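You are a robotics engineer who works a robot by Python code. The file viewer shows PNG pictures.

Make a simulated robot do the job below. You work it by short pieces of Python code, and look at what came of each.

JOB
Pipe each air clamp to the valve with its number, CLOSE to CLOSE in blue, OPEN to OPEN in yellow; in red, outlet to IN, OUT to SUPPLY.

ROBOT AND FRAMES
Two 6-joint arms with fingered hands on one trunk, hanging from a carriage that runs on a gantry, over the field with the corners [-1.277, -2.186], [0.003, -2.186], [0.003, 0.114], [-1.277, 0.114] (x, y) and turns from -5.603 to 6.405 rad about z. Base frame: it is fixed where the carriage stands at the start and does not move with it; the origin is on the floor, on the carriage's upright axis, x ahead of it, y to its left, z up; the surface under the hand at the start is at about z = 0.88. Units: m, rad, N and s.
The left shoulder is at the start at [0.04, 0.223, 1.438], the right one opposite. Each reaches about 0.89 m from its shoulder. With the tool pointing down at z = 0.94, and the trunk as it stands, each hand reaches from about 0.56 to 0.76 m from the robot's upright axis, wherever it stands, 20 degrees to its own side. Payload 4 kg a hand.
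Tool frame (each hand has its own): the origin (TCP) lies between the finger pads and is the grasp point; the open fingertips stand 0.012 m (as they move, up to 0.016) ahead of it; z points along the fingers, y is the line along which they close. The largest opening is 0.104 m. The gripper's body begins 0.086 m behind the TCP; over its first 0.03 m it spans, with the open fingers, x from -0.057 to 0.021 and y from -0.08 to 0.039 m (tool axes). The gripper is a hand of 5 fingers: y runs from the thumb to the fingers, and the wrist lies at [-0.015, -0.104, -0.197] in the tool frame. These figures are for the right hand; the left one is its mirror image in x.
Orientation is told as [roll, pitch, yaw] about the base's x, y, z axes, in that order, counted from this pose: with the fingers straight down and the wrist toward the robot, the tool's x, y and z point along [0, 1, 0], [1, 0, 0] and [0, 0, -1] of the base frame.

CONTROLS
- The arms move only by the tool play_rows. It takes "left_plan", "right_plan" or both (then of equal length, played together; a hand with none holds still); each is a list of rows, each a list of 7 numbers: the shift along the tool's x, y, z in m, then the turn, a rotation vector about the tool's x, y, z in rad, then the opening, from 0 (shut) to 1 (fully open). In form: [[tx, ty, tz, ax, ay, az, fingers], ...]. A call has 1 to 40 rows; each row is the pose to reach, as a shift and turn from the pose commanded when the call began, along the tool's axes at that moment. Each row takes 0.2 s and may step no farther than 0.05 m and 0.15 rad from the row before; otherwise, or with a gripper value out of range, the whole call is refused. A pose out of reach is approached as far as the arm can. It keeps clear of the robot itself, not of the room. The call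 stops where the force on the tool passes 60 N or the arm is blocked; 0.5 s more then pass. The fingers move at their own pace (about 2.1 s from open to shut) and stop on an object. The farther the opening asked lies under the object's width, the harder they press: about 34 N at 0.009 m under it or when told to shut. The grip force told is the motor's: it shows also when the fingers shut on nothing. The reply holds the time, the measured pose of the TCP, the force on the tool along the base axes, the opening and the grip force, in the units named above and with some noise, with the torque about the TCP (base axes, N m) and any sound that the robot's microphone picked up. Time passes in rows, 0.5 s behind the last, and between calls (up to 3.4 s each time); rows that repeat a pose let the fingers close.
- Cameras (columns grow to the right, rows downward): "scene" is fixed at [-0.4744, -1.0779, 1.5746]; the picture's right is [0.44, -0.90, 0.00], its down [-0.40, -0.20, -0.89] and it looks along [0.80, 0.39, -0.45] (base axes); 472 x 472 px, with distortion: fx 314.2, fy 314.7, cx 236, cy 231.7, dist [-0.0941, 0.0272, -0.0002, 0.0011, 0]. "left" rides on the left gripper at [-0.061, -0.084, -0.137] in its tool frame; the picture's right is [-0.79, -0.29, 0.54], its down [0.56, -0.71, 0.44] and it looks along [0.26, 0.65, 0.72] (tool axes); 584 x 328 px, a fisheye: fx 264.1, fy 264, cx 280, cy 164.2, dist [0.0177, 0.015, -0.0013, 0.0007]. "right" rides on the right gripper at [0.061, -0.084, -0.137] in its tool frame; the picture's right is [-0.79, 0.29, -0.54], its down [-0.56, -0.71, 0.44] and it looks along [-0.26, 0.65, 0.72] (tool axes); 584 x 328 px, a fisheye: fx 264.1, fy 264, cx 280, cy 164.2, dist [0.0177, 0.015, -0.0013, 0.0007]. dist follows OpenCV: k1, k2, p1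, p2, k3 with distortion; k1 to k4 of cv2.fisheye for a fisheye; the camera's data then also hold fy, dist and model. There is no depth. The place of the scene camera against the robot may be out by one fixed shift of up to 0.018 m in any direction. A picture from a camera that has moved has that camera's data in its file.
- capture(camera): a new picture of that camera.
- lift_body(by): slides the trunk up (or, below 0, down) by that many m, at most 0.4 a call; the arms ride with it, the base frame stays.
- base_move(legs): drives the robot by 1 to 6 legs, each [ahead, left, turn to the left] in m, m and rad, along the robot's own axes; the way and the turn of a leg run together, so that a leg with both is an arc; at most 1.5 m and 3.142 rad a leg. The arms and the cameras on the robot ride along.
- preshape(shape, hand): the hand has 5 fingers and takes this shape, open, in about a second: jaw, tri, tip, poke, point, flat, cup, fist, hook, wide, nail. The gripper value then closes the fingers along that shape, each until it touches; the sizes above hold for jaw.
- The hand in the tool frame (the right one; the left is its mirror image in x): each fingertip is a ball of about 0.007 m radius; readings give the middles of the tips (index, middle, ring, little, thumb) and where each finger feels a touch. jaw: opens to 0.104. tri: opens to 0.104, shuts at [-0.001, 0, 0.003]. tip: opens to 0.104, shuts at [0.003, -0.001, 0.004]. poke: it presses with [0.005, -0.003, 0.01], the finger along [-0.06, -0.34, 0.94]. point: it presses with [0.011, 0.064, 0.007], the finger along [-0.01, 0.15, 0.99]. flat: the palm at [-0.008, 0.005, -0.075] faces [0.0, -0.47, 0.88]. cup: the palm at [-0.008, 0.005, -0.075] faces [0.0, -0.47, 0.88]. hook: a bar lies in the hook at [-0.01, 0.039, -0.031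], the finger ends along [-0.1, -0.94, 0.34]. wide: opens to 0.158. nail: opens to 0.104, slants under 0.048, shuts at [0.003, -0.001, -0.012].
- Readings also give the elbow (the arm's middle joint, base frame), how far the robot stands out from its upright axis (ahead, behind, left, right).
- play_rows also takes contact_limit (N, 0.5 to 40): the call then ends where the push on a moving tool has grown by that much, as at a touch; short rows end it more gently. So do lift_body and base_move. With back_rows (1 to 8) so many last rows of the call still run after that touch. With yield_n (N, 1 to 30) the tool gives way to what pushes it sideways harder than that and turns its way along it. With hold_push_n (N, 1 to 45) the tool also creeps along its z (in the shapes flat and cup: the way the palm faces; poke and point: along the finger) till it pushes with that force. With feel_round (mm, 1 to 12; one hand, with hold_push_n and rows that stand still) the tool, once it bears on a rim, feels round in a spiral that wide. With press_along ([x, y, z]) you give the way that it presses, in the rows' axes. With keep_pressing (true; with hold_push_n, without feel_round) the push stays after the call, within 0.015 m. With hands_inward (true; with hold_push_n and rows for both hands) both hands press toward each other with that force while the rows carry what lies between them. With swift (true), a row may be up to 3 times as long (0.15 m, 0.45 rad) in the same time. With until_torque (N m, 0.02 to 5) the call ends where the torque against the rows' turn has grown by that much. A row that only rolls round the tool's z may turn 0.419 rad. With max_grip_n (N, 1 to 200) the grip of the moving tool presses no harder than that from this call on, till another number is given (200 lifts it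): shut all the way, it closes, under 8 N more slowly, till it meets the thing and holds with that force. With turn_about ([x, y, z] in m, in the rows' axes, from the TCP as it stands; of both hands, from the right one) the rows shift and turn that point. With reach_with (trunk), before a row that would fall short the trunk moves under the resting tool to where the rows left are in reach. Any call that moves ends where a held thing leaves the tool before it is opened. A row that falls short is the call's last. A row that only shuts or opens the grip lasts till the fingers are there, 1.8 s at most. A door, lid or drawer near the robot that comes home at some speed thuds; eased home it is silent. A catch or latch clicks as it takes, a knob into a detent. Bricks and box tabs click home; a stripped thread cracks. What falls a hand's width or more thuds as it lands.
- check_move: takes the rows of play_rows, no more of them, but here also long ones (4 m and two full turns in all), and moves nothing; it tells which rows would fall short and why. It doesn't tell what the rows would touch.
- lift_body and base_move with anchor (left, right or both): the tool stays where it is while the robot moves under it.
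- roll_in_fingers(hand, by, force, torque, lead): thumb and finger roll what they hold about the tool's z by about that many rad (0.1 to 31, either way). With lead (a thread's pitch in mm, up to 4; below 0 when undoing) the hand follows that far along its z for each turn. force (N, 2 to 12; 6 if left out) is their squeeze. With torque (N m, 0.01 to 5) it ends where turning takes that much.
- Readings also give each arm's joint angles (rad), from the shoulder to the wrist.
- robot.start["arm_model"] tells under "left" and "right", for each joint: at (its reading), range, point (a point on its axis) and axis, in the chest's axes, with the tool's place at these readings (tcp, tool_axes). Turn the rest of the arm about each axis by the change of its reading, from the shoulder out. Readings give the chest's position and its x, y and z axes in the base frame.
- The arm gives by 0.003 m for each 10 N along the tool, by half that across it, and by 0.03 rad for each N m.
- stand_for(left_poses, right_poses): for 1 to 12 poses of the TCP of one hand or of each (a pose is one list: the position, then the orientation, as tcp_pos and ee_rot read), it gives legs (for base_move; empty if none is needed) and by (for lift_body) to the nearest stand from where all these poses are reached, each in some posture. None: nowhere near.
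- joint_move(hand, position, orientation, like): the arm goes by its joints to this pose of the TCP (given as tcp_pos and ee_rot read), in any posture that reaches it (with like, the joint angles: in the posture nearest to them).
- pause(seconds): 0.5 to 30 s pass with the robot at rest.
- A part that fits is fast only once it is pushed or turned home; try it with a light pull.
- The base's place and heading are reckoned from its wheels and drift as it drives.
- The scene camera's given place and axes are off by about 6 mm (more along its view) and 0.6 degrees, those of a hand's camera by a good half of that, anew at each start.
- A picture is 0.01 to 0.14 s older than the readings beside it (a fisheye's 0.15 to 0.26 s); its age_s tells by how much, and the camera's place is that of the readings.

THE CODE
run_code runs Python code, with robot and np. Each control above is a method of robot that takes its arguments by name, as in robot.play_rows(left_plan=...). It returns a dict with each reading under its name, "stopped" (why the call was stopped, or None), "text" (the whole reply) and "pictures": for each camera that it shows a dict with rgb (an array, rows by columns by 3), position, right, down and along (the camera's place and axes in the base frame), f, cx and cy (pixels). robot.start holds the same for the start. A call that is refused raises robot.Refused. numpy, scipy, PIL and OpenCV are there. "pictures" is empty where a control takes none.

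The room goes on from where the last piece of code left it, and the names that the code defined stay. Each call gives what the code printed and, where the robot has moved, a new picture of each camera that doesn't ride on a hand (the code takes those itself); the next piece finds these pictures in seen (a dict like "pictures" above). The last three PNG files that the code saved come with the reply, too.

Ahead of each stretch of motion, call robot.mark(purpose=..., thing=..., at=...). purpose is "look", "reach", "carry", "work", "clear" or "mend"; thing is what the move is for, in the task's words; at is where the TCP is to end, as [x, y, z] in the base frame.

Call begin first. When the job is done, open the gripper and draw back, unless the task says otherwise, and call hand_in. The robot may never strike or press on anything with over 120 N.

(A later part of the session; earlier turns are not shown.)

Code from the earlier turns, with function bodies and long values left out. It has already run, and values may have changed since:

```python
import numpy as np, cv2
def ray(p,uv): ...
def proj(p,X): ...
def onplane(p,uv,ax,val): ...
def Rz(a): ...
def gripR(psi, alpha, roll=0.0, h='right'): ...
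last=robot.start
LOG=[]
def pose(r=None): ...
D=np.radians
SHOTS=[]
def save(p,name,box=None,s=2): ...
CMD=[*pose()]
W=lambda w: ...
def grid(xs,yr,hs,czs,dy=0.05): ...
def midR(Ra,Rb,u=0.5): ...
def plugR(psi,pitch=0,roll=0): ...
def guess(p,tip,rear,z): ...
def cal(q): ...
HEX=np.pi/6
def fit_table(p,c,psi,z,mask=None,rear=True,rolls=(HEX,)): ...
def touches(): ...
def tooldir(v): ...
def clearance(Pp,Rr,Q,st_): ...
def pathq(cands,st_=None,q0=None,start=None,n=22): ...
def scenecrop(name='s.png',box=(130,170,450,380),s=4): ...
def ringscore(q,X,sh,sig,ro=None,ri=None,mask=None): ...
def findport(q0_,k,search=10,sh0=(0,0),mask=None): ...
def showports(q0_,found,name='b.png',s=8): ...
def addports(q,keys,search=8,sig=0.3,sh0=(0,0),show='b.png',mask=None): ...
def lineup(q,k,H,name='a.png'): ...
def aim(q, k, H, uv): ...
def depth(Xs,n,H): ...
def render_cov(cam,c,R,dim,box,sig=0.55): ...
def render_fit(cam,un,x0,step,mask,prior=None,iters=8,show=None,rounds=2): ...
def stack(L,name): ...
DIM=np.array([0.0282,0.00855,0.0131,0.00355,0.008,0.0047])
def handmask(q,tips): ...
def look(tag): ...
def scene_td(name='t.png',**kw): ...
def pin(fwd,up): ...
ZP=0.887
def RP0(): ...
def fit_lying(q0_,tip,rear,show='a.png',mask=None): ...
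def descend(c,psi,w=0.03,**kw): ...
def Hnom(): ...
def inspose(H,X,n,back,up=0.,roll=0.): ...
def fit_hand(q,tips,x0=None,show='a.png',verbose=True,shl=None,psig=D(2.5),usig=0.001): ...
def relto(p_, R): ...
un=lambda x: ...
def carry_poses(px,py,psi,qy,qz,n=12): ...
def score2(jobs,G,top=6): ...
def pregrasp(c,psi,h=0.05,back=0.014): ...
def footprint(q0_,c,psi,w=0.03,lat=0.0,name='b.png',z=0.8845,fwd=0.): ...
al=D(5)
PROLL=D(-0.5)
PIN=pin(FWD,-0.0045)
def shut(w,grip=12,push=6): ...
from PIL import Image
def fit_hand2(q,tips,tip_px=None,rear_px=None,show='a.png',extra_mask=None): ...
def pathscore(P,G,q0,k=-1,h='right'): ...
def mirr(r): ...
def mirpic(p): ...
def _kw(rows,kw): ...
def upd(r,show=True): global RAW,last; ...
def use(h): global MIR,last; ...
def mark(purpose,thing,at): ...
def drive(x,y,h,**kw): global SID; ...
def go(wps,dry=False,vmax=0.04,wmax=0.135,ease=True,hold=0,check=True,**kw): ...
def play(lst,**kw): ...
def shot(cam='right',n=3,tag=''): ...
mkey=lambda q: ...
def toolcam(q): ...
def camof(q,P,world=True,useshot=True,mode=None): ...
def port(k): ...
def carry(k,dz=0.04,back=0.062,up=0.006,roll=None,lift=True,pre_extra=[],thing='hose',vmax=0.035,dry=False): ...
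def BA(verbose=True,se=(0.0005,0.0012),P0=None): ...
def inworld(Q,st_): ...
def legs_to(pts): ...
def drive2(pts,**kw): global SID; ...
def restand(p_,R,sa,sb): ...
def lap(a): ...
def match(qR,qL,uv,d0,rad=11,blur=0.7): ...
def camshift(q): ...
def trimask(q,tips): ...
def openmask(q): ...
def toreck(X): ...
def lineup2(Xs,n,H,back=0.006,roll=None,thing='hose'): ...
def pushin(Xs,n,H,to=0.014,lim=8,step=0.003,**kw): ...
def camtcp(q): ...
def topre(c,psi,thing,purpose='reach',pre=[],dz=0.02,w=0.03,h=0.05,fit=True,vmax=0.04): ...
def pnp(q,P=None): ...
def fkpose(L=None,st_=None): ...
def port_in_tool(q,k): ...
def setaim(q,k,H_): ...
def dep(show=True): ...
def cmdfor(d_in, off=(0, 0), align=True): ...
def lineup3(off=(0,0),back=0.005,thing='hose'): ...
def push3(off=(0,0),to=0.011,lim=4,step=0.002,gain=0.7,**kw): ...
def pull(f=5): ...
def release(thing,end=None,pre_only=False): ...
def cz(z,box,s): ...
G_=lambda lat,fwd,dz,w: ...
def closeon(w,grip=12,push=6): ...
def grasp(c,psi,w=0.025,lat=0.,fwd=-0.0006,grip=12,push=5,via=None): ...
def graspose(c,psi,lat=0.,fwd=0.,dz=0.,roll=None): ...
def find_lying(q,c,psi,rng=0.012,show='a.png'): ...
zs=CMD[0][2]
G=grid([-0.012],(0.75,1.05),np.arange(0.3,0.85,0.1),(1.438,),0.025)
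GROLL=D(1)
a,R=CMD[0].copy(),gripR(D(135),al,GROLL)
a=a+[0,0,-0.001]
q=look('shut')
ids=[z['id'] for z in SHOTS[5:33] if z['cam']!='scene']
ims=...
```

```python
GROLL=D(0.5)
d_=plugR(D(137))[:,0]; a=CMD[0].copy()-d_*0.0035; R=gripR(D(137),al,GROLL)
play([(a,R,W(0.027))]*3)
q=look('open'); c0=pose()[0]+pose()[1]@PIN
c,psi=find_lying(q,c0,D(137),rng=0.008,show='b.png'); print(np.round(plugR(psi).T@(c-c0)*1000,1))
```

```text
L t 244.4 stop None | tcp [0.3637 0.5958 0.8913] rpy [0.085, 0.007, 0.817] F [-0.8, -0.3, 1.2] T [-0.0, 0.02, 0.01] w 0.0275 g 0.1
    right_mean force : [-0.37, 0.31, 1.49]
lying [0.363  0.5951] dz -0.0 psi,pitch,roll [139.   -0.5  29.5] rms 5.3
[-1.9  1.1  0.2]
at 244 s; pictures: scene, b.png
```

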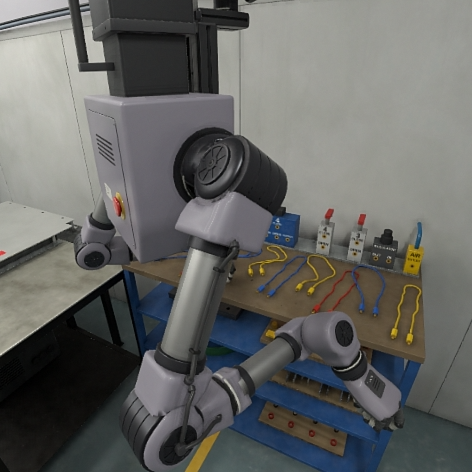

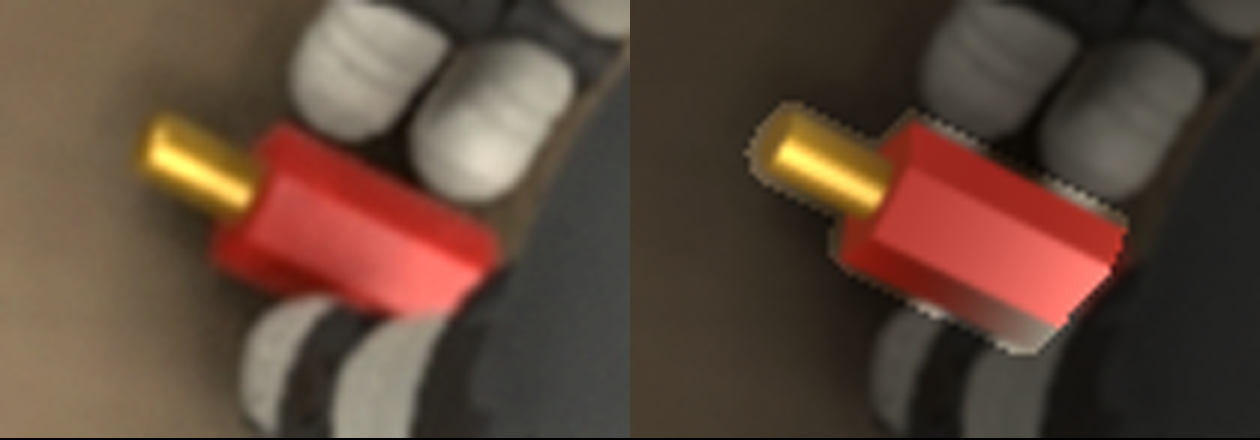

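```python
a=CMD[0]+plugR(psi)@[-0.0026,0.0006,0]; R=gripR(psi,al,GROLL)
play([(a,R,W(0.027))]*3+[(a,R,0.0)]*5,max_grip_n=12,hold_push_n=4.5,press_along=tooldir([0,0,-1])); touches()
if last['right_grip_force']<11: play([(CMD[0].copy(),CMD[1].copy(),0.0)]*3); touches()
q=look('shut'); H=fit_hand(q,q['tips'])
```

```text
L t 247.2 stop None | tcp [0.3645 0.5933 0.8924] rpy [0.084, 0.003, 0.855] F [0.2, -0.4, 4.3] T [-0.07, 0.0, 0.02] w 0.0141 g 11.6
    right_mean force : [0.34, 1.15, 4.07]
tips tool [ 0.0055  0.0108  0.0045  0.0002 -0.0148  0.0019] world [0.3672 0.6053 0.8883 0.3545 0.5824 0.8906]
  touch 0 [0.0059, 0.0072, 0.0049] rel [ 0.0004 -0.0036  0.0004] world [0.3645 0.6029 0.888 ]
  touch 1 [-0.0097, 0.0071, 0.0045] rel [-0.0007 -0.0048  0.0025] world [0.3762 0.5926 0.8871]
  touch 4 [0.0003, -0.0093, 0.0055] rel [0.0001 0.0055 0.0036] world [0.3578 0.5868 0.887 ]
in hand fwd,lat,up [ 1.4  1.6 -0.1] yaw,pitch,roll [-0.6 -0.2 29.3] rms 3.2 | fingers lat 1.7 yaw 4.2 | tip off [ 1.4  1.3 -0.2] [236.7 206.8]
at 247 s; pictures: scene, a.png
```

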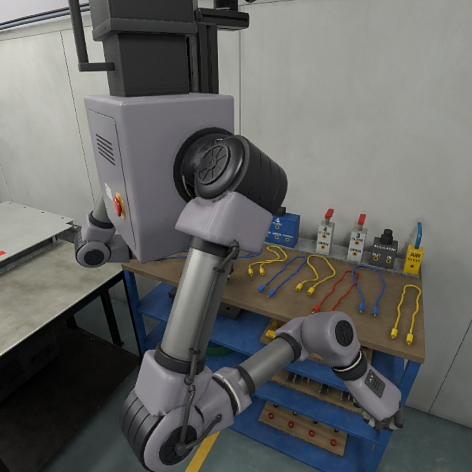

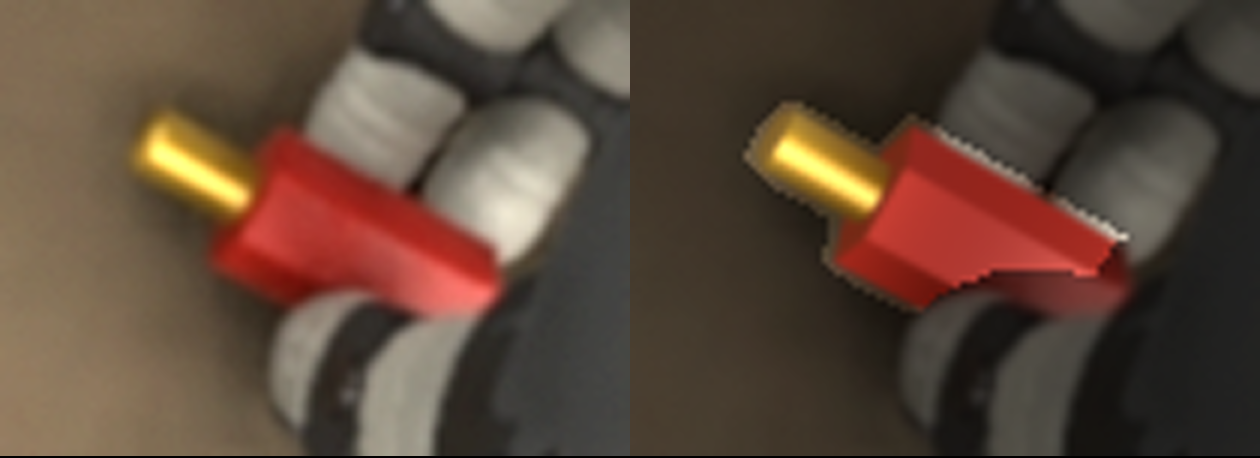

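```python
a,R=CMD[0].copy(),CMD[1].copy()
mark('carry','first red hose',[0.69,0.731,0.93])
go([(a+[0.002,0,0.012],R,0.0),(a+[0.012,0.0,0.032],gripR(psi-D(6),al,GROLL),0.0)],vmax=0.012,hold=2); touches()
q=look('lift'); H=fit_hand(q,q['tips'],x0=H['x'])
```

```text
rows 5 max err 0.0000 min margin 0.30 max dq 0.06 end q [-0.57  0.22  2.21  0.34 -1.01 -0.11]
L t 248.8 stop None | tcp [0.3751 0.5932 0.9209] rpy [0.086, 0.007, 0.752] F [-0.1, 0.1, 0.3] T [0.03, 0.02, -0.02] w 0.0133 g 11.9
    right_mean force : [0.01, 0.31, 0.16]
tips tool [ 0.0055  0.0108  0.0045 -0.0004 -0.0149  0.0039] world [0.379  0.6048 0.9168 0.3642 0.583  0.9171]
  touch 0 [0.0062, 0.0068, 0.0048] rel [ 0.0007 -0.004   0.0003] world [0.3755 0.6026 0.9166]
  touch 1 [-0.0097, 0.0058, 0.0045] rel [-0.0003 -0.0049  0.001 ] world [0.3856 0.5904 0.9155]
  touch 4 [-0.0001, -0.0099, 0.0055] rel [0.0003 0.005  0.0016] world [0.3676 0.5867 0.9155]
in hand fwd,lat,up [ 1.4  2.  -0.2] yaw,pitch,roll [-1.  -0.5 27.6] rms 3.5 | fingers lat 2.1 yaw -0.4 | tip off [ 1.4  1.5 -0.4] [236.5 207.2]
at 249 s; pictures: scene, a.png
```

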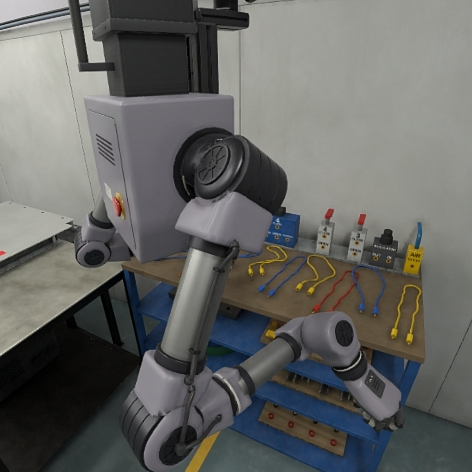

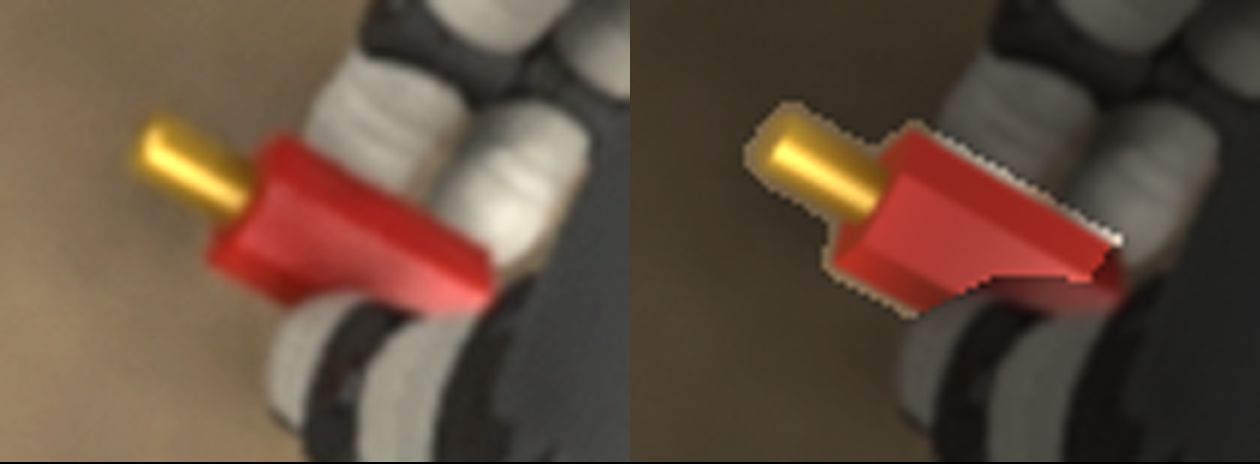

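```python
drive2([(-0.012,0.86,0.51)]); touches()
q=look('drag'); save(q,'r2.png'); H=fit_hand(q,q['tips'],x0=H['x'])
```

```text
L t 250.5 stop None | tcp [0.3751 0.7676 0.9217] rpy [0.086, 0.004, 0.736] F [-0.5, 1.5, 0.9] T [-0.02, 0.01, -0.01] w 0.0132 g 11.3
stand [-0.0177  0.8617  0.509   1.4399]
tips tool [ 0.0055  0.0108  0.0045  0.0001 -0.0147  0.0031] world [0.3792 0.7792 0.9176 0.364  0.758  0.9187]
  touch 0 [0.0066, 0.0066, 0.006] rel [ 0.0011 -0.0042  0.0015] world [0.3752 0.7773 0.9163]
  touch 1 [-0.0096, 0.0062, 0.006] rel [-0.0002 -0.0045  0.0025] world [0.3857 0.765  0.9149]
  touch 4 [-0.0001, -0.0105, 0.0048] rel [-0.0002  0.0042  0.0017] world [0.3671 0.7608 0.917 ]
in hand fwd,lat,up [ 1.6  2.2 -0.3] yaw,pitch,roll [-1.5  0.9 32.3] rms 3.6 | fingers lat 2.0 yaw -0.4 | tip off [1.5 1.5 0.1] [236.6 206.8]
at 251 s; pictures: scene, r2.png, a.png
```

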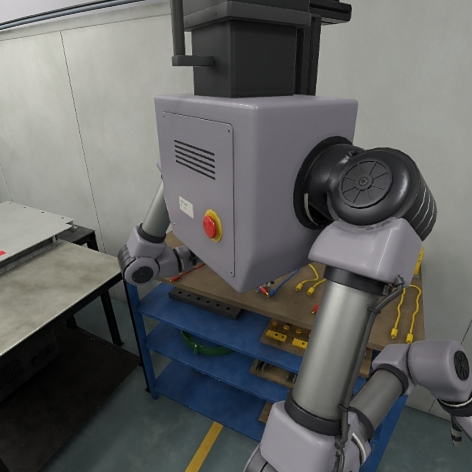

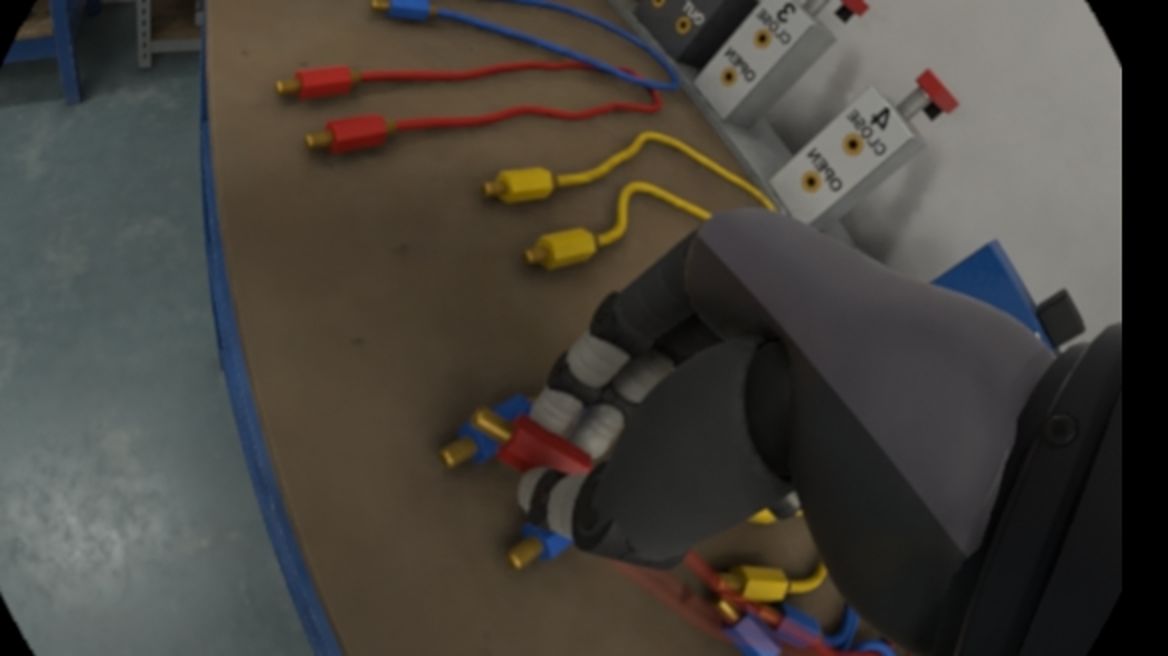

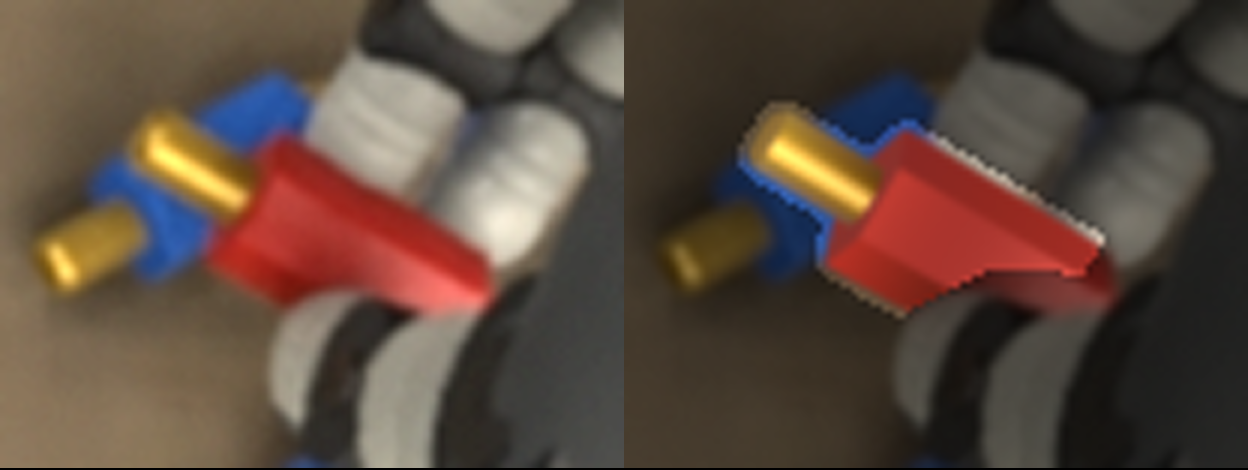

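```python
q=carry('SUP',dz=0.015,lift=False,thing='first red hose',vmax=0.03)
H=fit_hand(q,q['tips'],x0=H['x'])
qc=cal(q)
for k in ['SUP','v4O','v4C','v3O','v3C','v2C','c4O','c4C']: print(k,np.round(proj(qc,port(k)[0]),1))
```

```text
route [0. 0. 0. 0. 0. 0.] q min 0.26 len 0.25 rows 19 clear 0.031
rows 19 max err 0.0000 min margin 0.26 max dq 0.13 end q [ 0.36  0.18  1.28 -0.23 -1.75  2.01]
L t 255.6 stop None | tcp [0.6213 0.7302 0.936 ] rpy [0.085, 0.238, -1.568] F [0.0, 0.2, 0.9] T [0.01, 0.0, -0.0] w 0.0 g 11.7
    right_mean force : [-0.39, 0.44, -0.05]
tips tool [ 0.006   0.004   0.0034 -0.0004 -0.0041  0.0018] world [0.6276 0.727  0.9323 0.621  0.7346 0.9352]
in hand fwd,lat,up [ 5.7 -0.9  0.2] yaw,pitch,roll [-11.6   1.7  29.1] rms 10.7 | fingers lat 0.5 yaw -7.1 | tip off [ 5.1 -6.4  1. ] [236.9 194.1]
SUP [156.6 159.7]
v4O [196.4 105.1]
v4C [207.5  61.9]
v3O [230.   63.8]
v3C [248.2  20.2]
v2C [277.3  -6.7]
c4O [ 45.  366.1]
c4C [  4.6 404.6]
at 256 s; pictures: scene, r2.png, a.png
```

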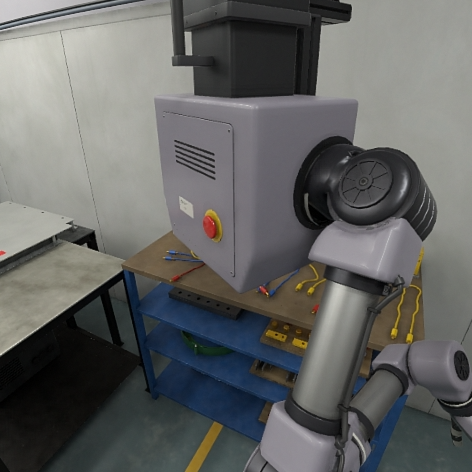

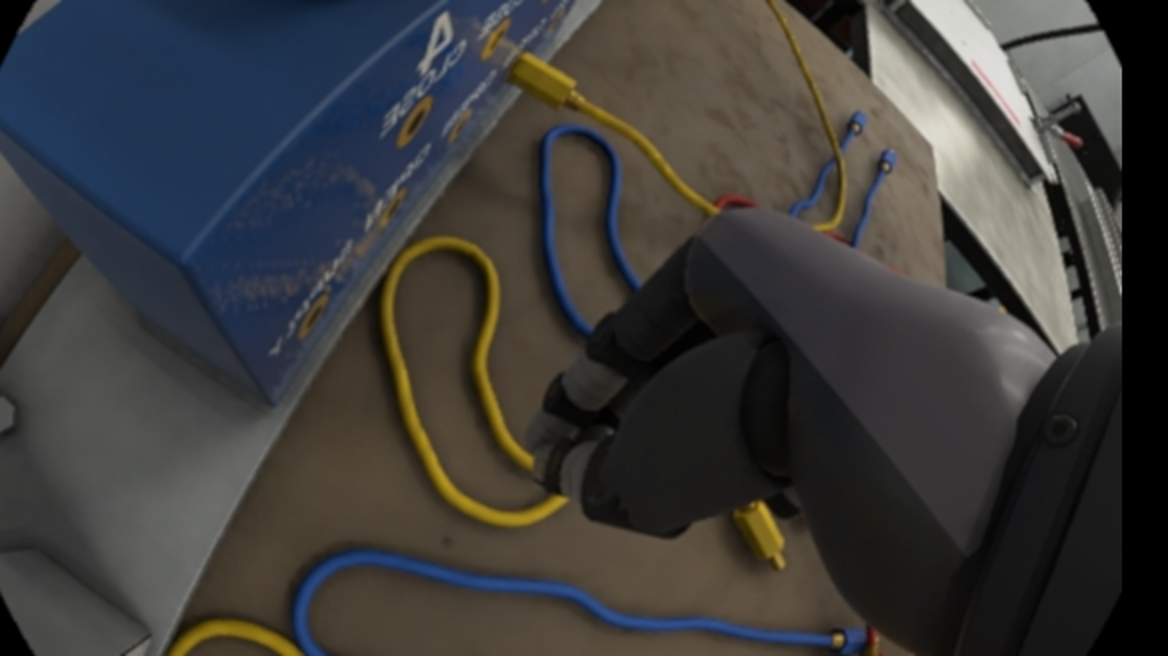

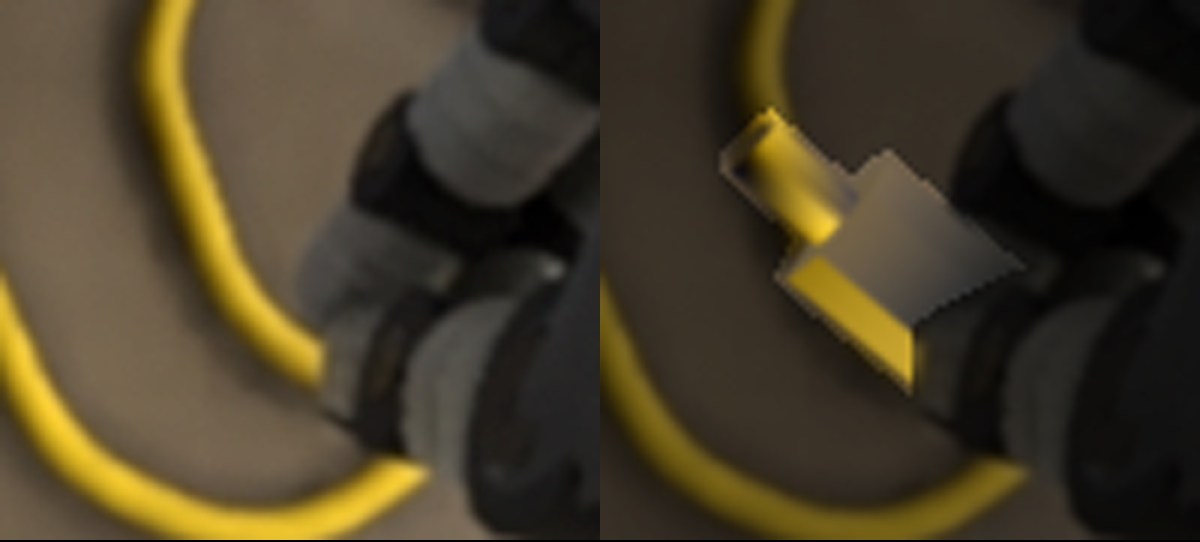

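```python
scenecrop('s.png',box=(140,225,330,320),s=7)
save(q,'a.png',(380,260,480,328),9)
F=addports(q,['SUP','v4O','v4C','v3O','v3C'],search=4,sig=0.3,show=None); PAR=BA(verbose=q['id'],se=(0.001,0.002))
```

```text
SUP [156.3 157.8] shift [-0.3 -1.9] score 7.2
   v4O [195.9 103.9] shift [-0.4 -1.2] score 6.3
   v4C [207.1  60.7] shift [-0.4 -1.3] score 9.8
   v3O [229.7  62.5] shift [-0.4 -1.3] score 5.4
   v3C [247.5  19.4] shift [-0.7 -0.9] score 7.9
84 right SUP rms 0.11 e [ 0.   0.   0.4  0.2  0.3 -0.1] []
cost 36.9
m [-4.6 -0.6  3.1  5.3 -1.7  4.4] +- [0.8 0.9 1.4 1.7 1.6 3.1]
mL [ 5.1  2.1 -2.  -3.2  1.8 -1.2] +- [0.9 0.9 1.5 1.7 1.7 3.7]
x [712.9  -0.3] +- [2.2 4.2]
z [925.8 975.7] +- [1.4 1.4]
s4 [ 0.1 -3.6  4.6] +- [2.8 4.3 6.5]
at 256 s; pictures: s.png, a.png
```

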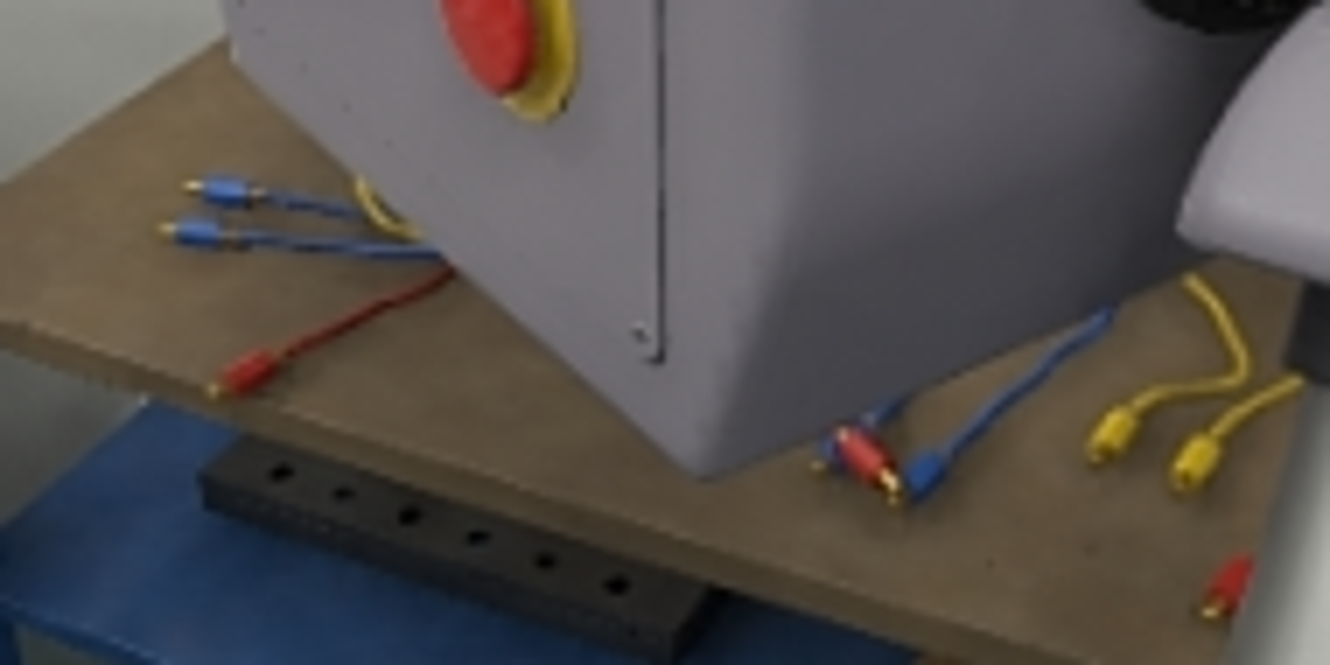

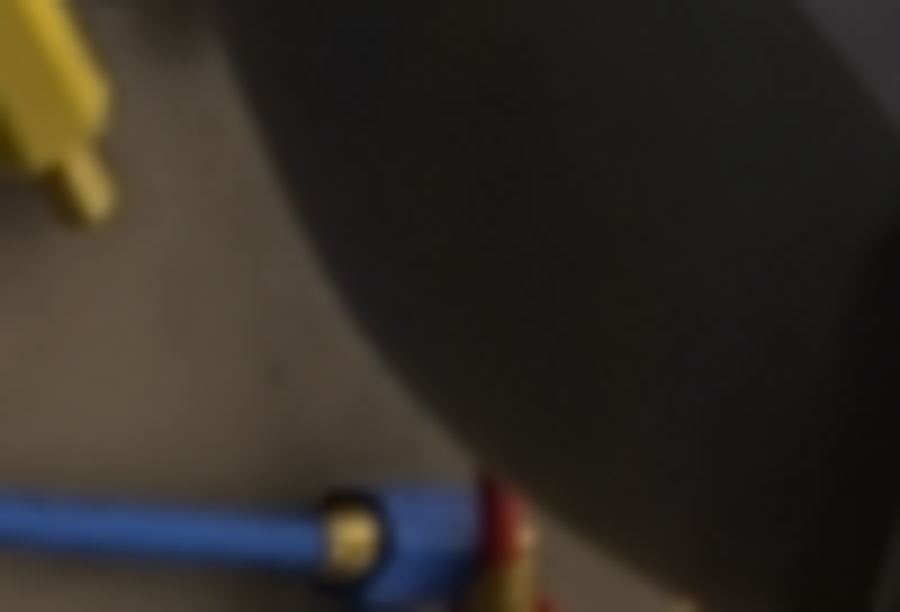

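```python
qs=camof(shot('scene',4),PAR); SHOTS.pop()
Xr=onplane(qs,(259.7,286.4),2,0.900); Xt=onplane(qs,(268.1,295.3),2,0.893); print(Xr,Xt,onplane(qs,[(170.5,280.7),(175.5,278)],2,ZP),onplane(qs,[(166.5,251.6),(163,257.8)],2,ZP))
c=toreck((Xr+Xt)/2); psi=np.arctan2(-(Xt-Xr)[1],(Xt-Xr)[0]); print(c,np.degrees(psi))
a,R=CMD
q=topre(c,psi,'first red hose','mend',pre=[(a+[-0.02,0,0.015],midR(R,gripR(psi,al,PROLL),0.05),W(0.006))],dz=0.01,h=0.06,fit=False)
save(q,'a.png',(170,170,330,300),7)
```

```text
[ 0.3767 -0.7431  0.9   ] [ 0.3512 -0.7851  0.893 ] [[ 0.2791 -0.4263  0.887 ]
 [ 0.3017 -0.4326  0.887 ]] [[ 0.446  -0.2793  0.887 ]
 [ 0.3979 -0.2981  0.887 ]]
[0.3644 0.7623 0.8965] 121.31177333893538
route [0. 0. 0. 0. 0. 0.] q min 0.21 len 0.26 rows 18 clear 0.047
rows 17 max err 0.0000 min margin 0.21 max dq 0.13 end q [-0.66  0.25  2.3   0.19 -0.97  0.17]
L t 259.5 stop None | tcp [0.3729 0.7488 0.9533] rpy [0.088, -0.01, 0.55] F [0.1, 1.1, 0.8] T [0.04, -0.02, -0.0] w 0.0273 g 0.0
    right_mean force : [-0.48, 0.42, -0.65]
at 260 s; pictures: scene, r2.png, a.png
```

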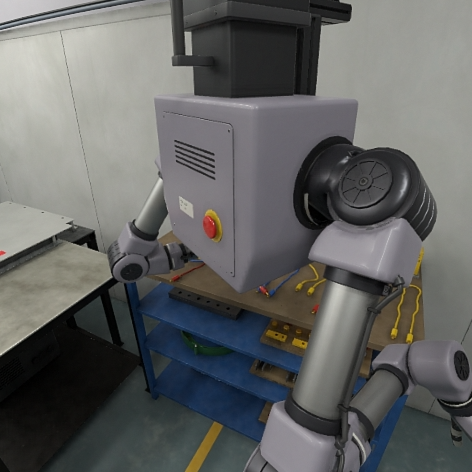

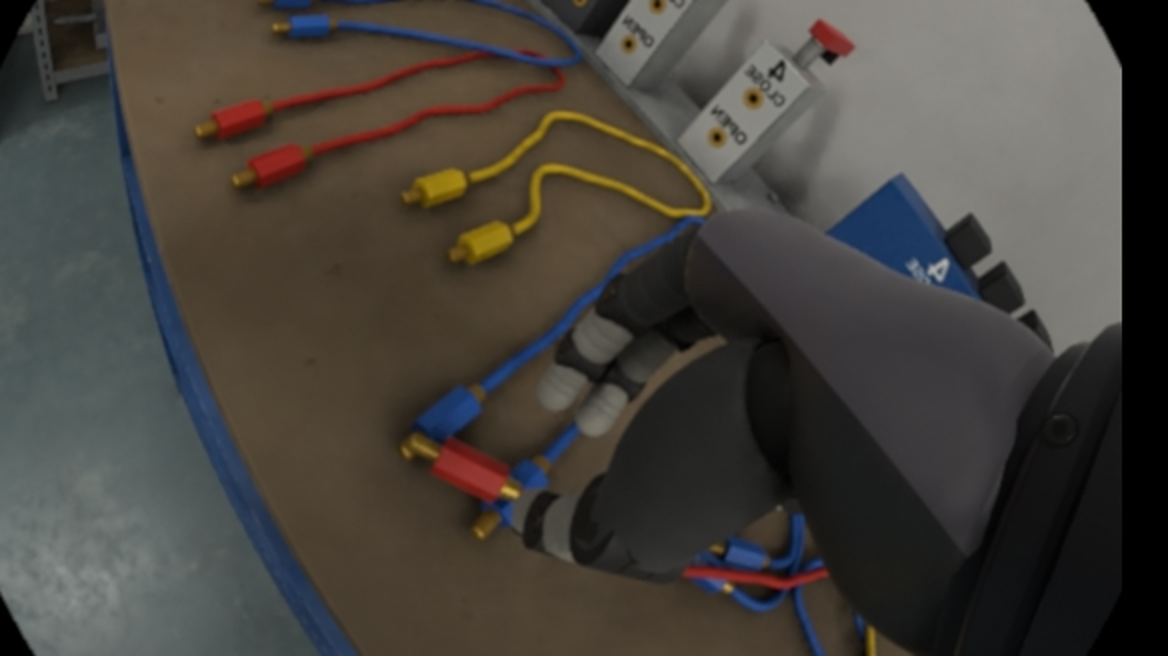

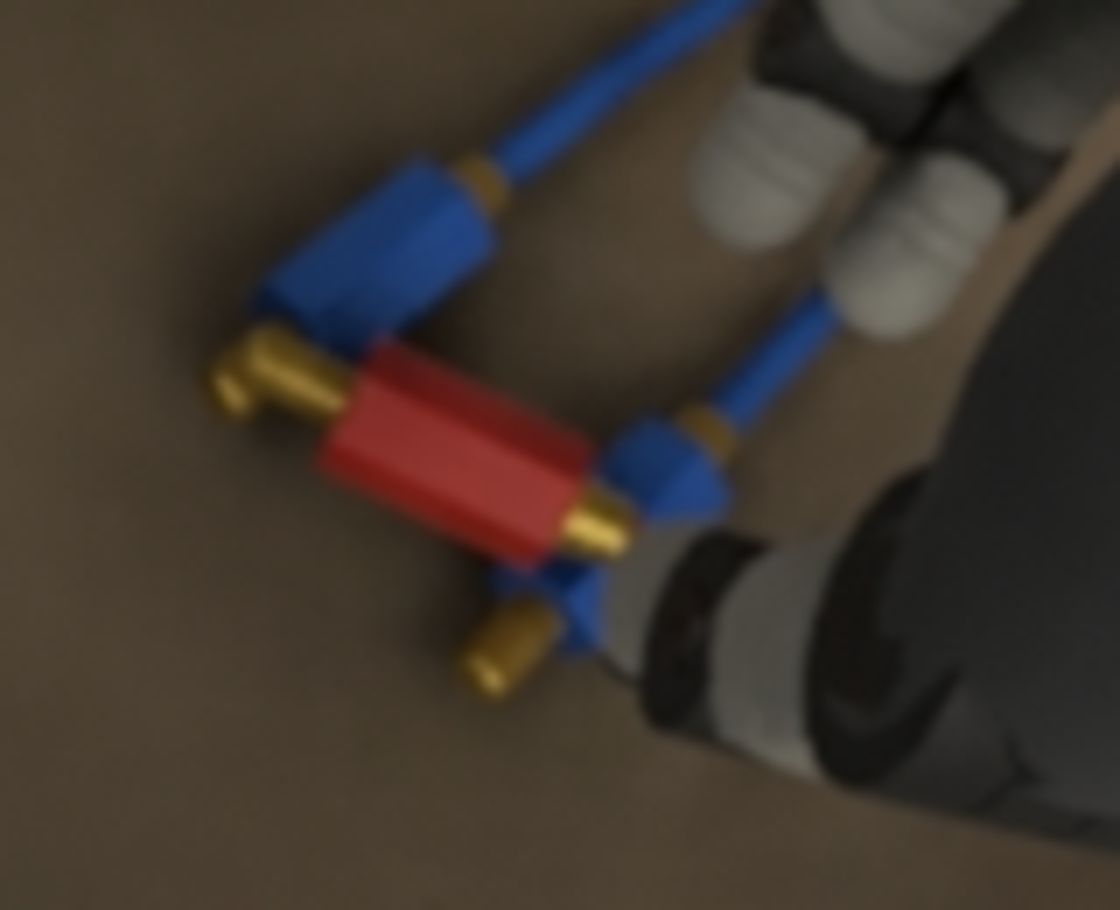

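```python
def fit_free(q,tip,rear,z0,p0_=0.,zs=0.001,ps_=D(3),show='a.png',mask=None):
    qc=cal(q); m=openmask(q) if mask is None else mask
    c_,ps,ro,s=fit_table(qc,*guess(qc,tip,rear,z0),z0,mask=m,rolls=(HEX,0.15,0.85)); sh=[]
    un=lambda x:(np.r_[x[:2],z0+x[5]],plugR(x[2],x[3],x[4]),DIM)
    x,sd,rms=render_fit(qc,un,np.r_[c_[:2],ps,p0_,ro,0],[0.0002,0.0002,0.008,0.015,0.02,0.0004],m,prior=lambda x:np.array([3*(x[3]-p0_)/ps_,3*x[5]/zs]),show=sh,rounds=3)
    if show: stack(sh,show)
    print('free',x[:2],'z %.4f'%(z0+x[5]),'psi,pitch,roll',np.round(np.degrees(x[2:5]),1),'rms %.1f'%rms); return np.r_[x[:2],z0+x[5]],x[2],x[3],x[4]
c,psi,pit,ro=fit_free(q,(206,219),(249,244),0.897,D(-7),zs=0.003,ps_=D(6))
qc=cal(q); B=plugR(psi)
for nm_,uv in (('R tip',(203,226)),('R rear',(238.5,196.5)),('L tip',(239.5,266.5)),('L rear',(271,231.5))): print(nm_,np.round(B.T@(onplane(qc,uv,2,ZP+0.0004)-c)*1000,1))
footprint(q,c,psi,w=0.02,z=0.889)
```

```text
free [0.3675 0.7631] z 0.8982 psi,pitch,roll [121.7  -4.3  30.9] rms 7.4
R tip [ 25.    2.5 -10.8]
R rear [  8.6 -40.3 -10.8]
L tip [-17.2  19.3 -10.8]
L rear [-32.8 -24.6 -10.8]
at 260 s; pictures: a.png, b.png
```

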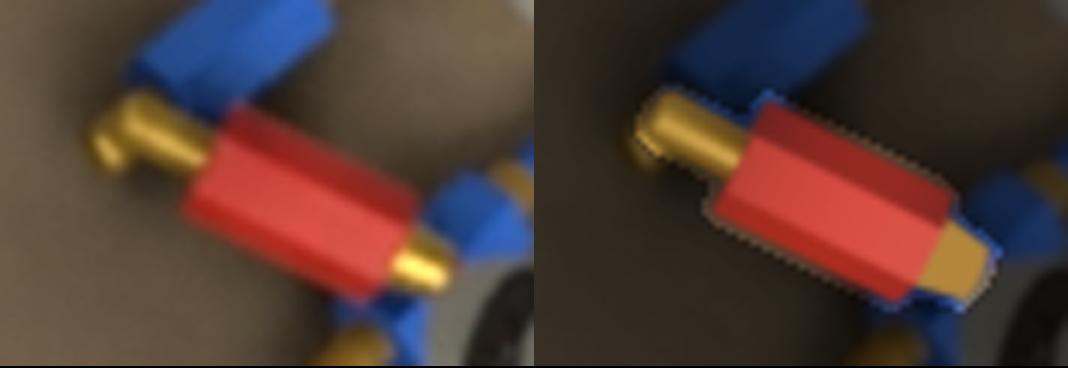

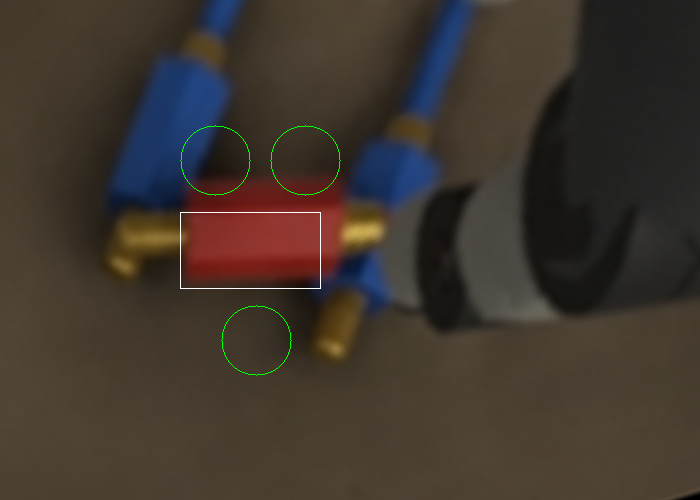

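```python
r_=ray(qc,proj(qc,c)); c2=c+r_*((0.8974-c[2])/r_[2]); print(c2)
Rg=gripR(psi,D(0),D(4)); off=CMD[0]-pose()[0]; off[2]*=0.5; print(off)
g=c2-Rg@np.array([PIN[0]+0.0008,0.0005,0.0038])+off
go([(g+[0,0,0.016]+plugR(psi)@[-0.001,0,0],Rg,W(0.021)),(g,Rg,W(0.021))],vmax=0.02,hold=1); touches()
q=look('down'); save(q,'r2.png',(170,150,330,280),7)
```

```text
[0.3679 0.7632 0.8974]
[-0.0003 -0.0002 -0.0009]
rows 5 max err 0.0000 min margin 0.23 max dq 0.08 end q [-0.55  0.05  2.14  0.05 -1.01 -0.02]
L t 261.1 stop None | tcp [0.3685 0.7601 0.901 ] rpy [0.002, 0.072, 0.554] F [0.0, 0.9, -0.4] T [0.02, 0.03, -0.01] w 0.0199 g 0.1
tips tool [ 0.007   0.0169  0.0041 -0.     -0.018   0.0024] world [0.3789 0.7748 0.8957 0.3531 0.7506 0.8999]
at 261 s; pictures: scene, r2.png
```

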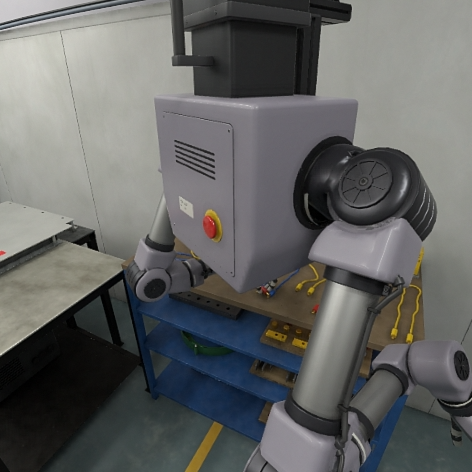

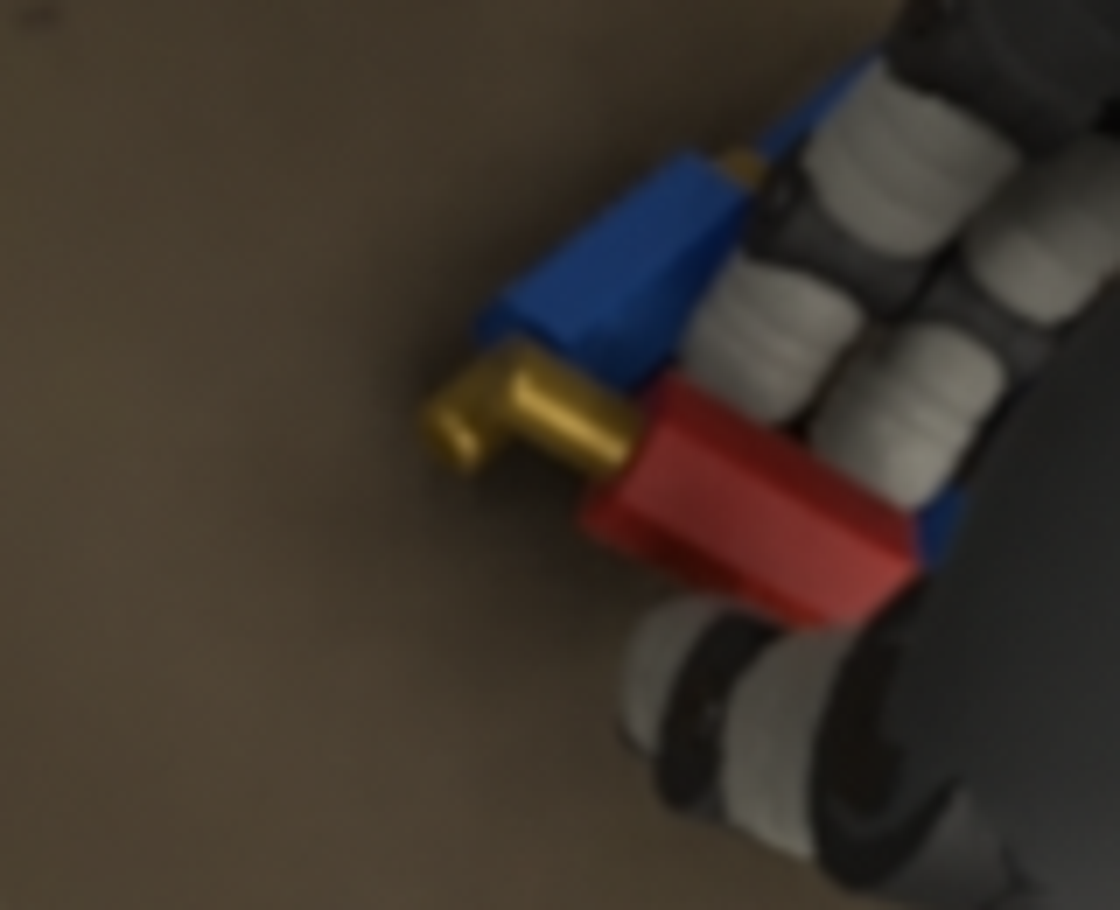

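```python
cc,ps,pit,ro=fit_free(q,(243,204),(292,231),0.8974,D(-5),zs=0.006,ps_=D(9),mask=trimask(q,q['tips']))
a,R=pose(); print('in tool',np.round(R.T@(cc-a)*1000,1))
```

```text
free [0.3674 0.7624] z 0.8989 psi,pitch,roll [120.9  -2.7  33.4] rms 3.5
in tool [2.6 0.5 2.1]
at 261 s; pictures: a.png
```

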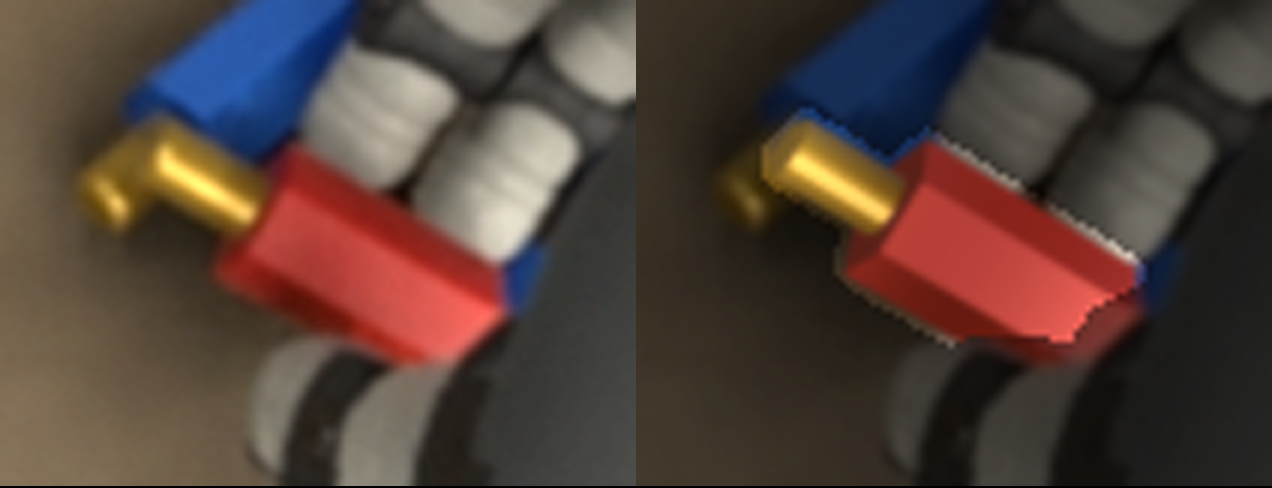

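```python
a,R=CMD[0].copy(),CMD[1].copy()
play([(a,R,0.0)]*5,max_grip_n=12); touches()
mark('carry','first red hose',[0.69,0.731,0.93])
go([(a+[0.003,0,0.015],R,0.0),(a+[0.02,-0.004,0.032],gripR(psi-D(8),D(2),D(4)),0.0)],vmax=0.016,hold=1); touches()
q=look('lift'); H=fit_hand(q,q['tips'],usig=0.002,psig=D(5))
```

```text
L t 262.6 stop None | tcp [0.3686 0.7601 0.901 ] rpy [0.002, 0.072, 0.554] F [-0.4, 0.4, -0.2] T [0.01, -0.01, -0.03] w 0.0132 g 12.0
    right_mean force : [0.18, -0.14, -0.13]
tips tool [ 0.0065  0.014   0.0035  0.0001 -0.0141  0.003 ] world [0.3768 0.7728 0.8965 0.3564 0.7527 0.899 ]
  touch 0 [0.007, 0.0092, 0.0012] rel [ 0.0005 -0.0048 -0.0023] world [0.3726 0.7708 0.8992]
  touch 1 [-0.009, 0.0085, 0.0015] rel [ 0.0004 -0.0031 -0.0025] world [0.3805 0.7569 0.8989]
  touch 4 [0.0007, -0.0084, 0.0023] rel [ 0.0006  0.0057 -0.0007] world [0.361  0.7562 0.8993]
rows 5 max err 0.0000 min margin 0.31 max dq 0.09 end q [-0.52  0.1   2.21  0.02 -1.11  0.18]
L t 264.4 stop None | tcp [0.3885 0.7578 0.9332] rpy [0.033, 0.072, 0.414] F [-0.8, 0.9, 0.0] T [-0.0, -0.03, 0.01] w 0.0129 g 12.1
tips tool [ 0.0065  0.014   0.0035  0.0001 -0.0141  0.003 ] world [0.3984 0.7694 0.9289 0.3753 0.7522 0.9312]
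  touch 0 [0.0069, 0.0089, 0.0012] rel [ 0.0004 -0.0051 -0.0023] world [0.3938 0.7677 0.9316]
  touch 1 [-0.0106, 0.0087, 0.002] rel [-0.0012 -0.0029 -0.002 ] world [0.4005 0.7516 0.9302]
  touch 4 [0.0003, -0.0078, 0.0031] rel [0.0002 0.0063 0.0001] world [0.381  0.7549 0.9307]
in hand fwd,lat,up [ 1.1 -0.7  1.5] yaw,pitch,roll [ 0.4 -0.2 29.3] rms 5.5 | fingers lat 0.7 yaw -8.6 | tip off [ 1.1 -0.5  1.5] [239.1 204. ]
at 264 s; pictures: scene, a.png
```

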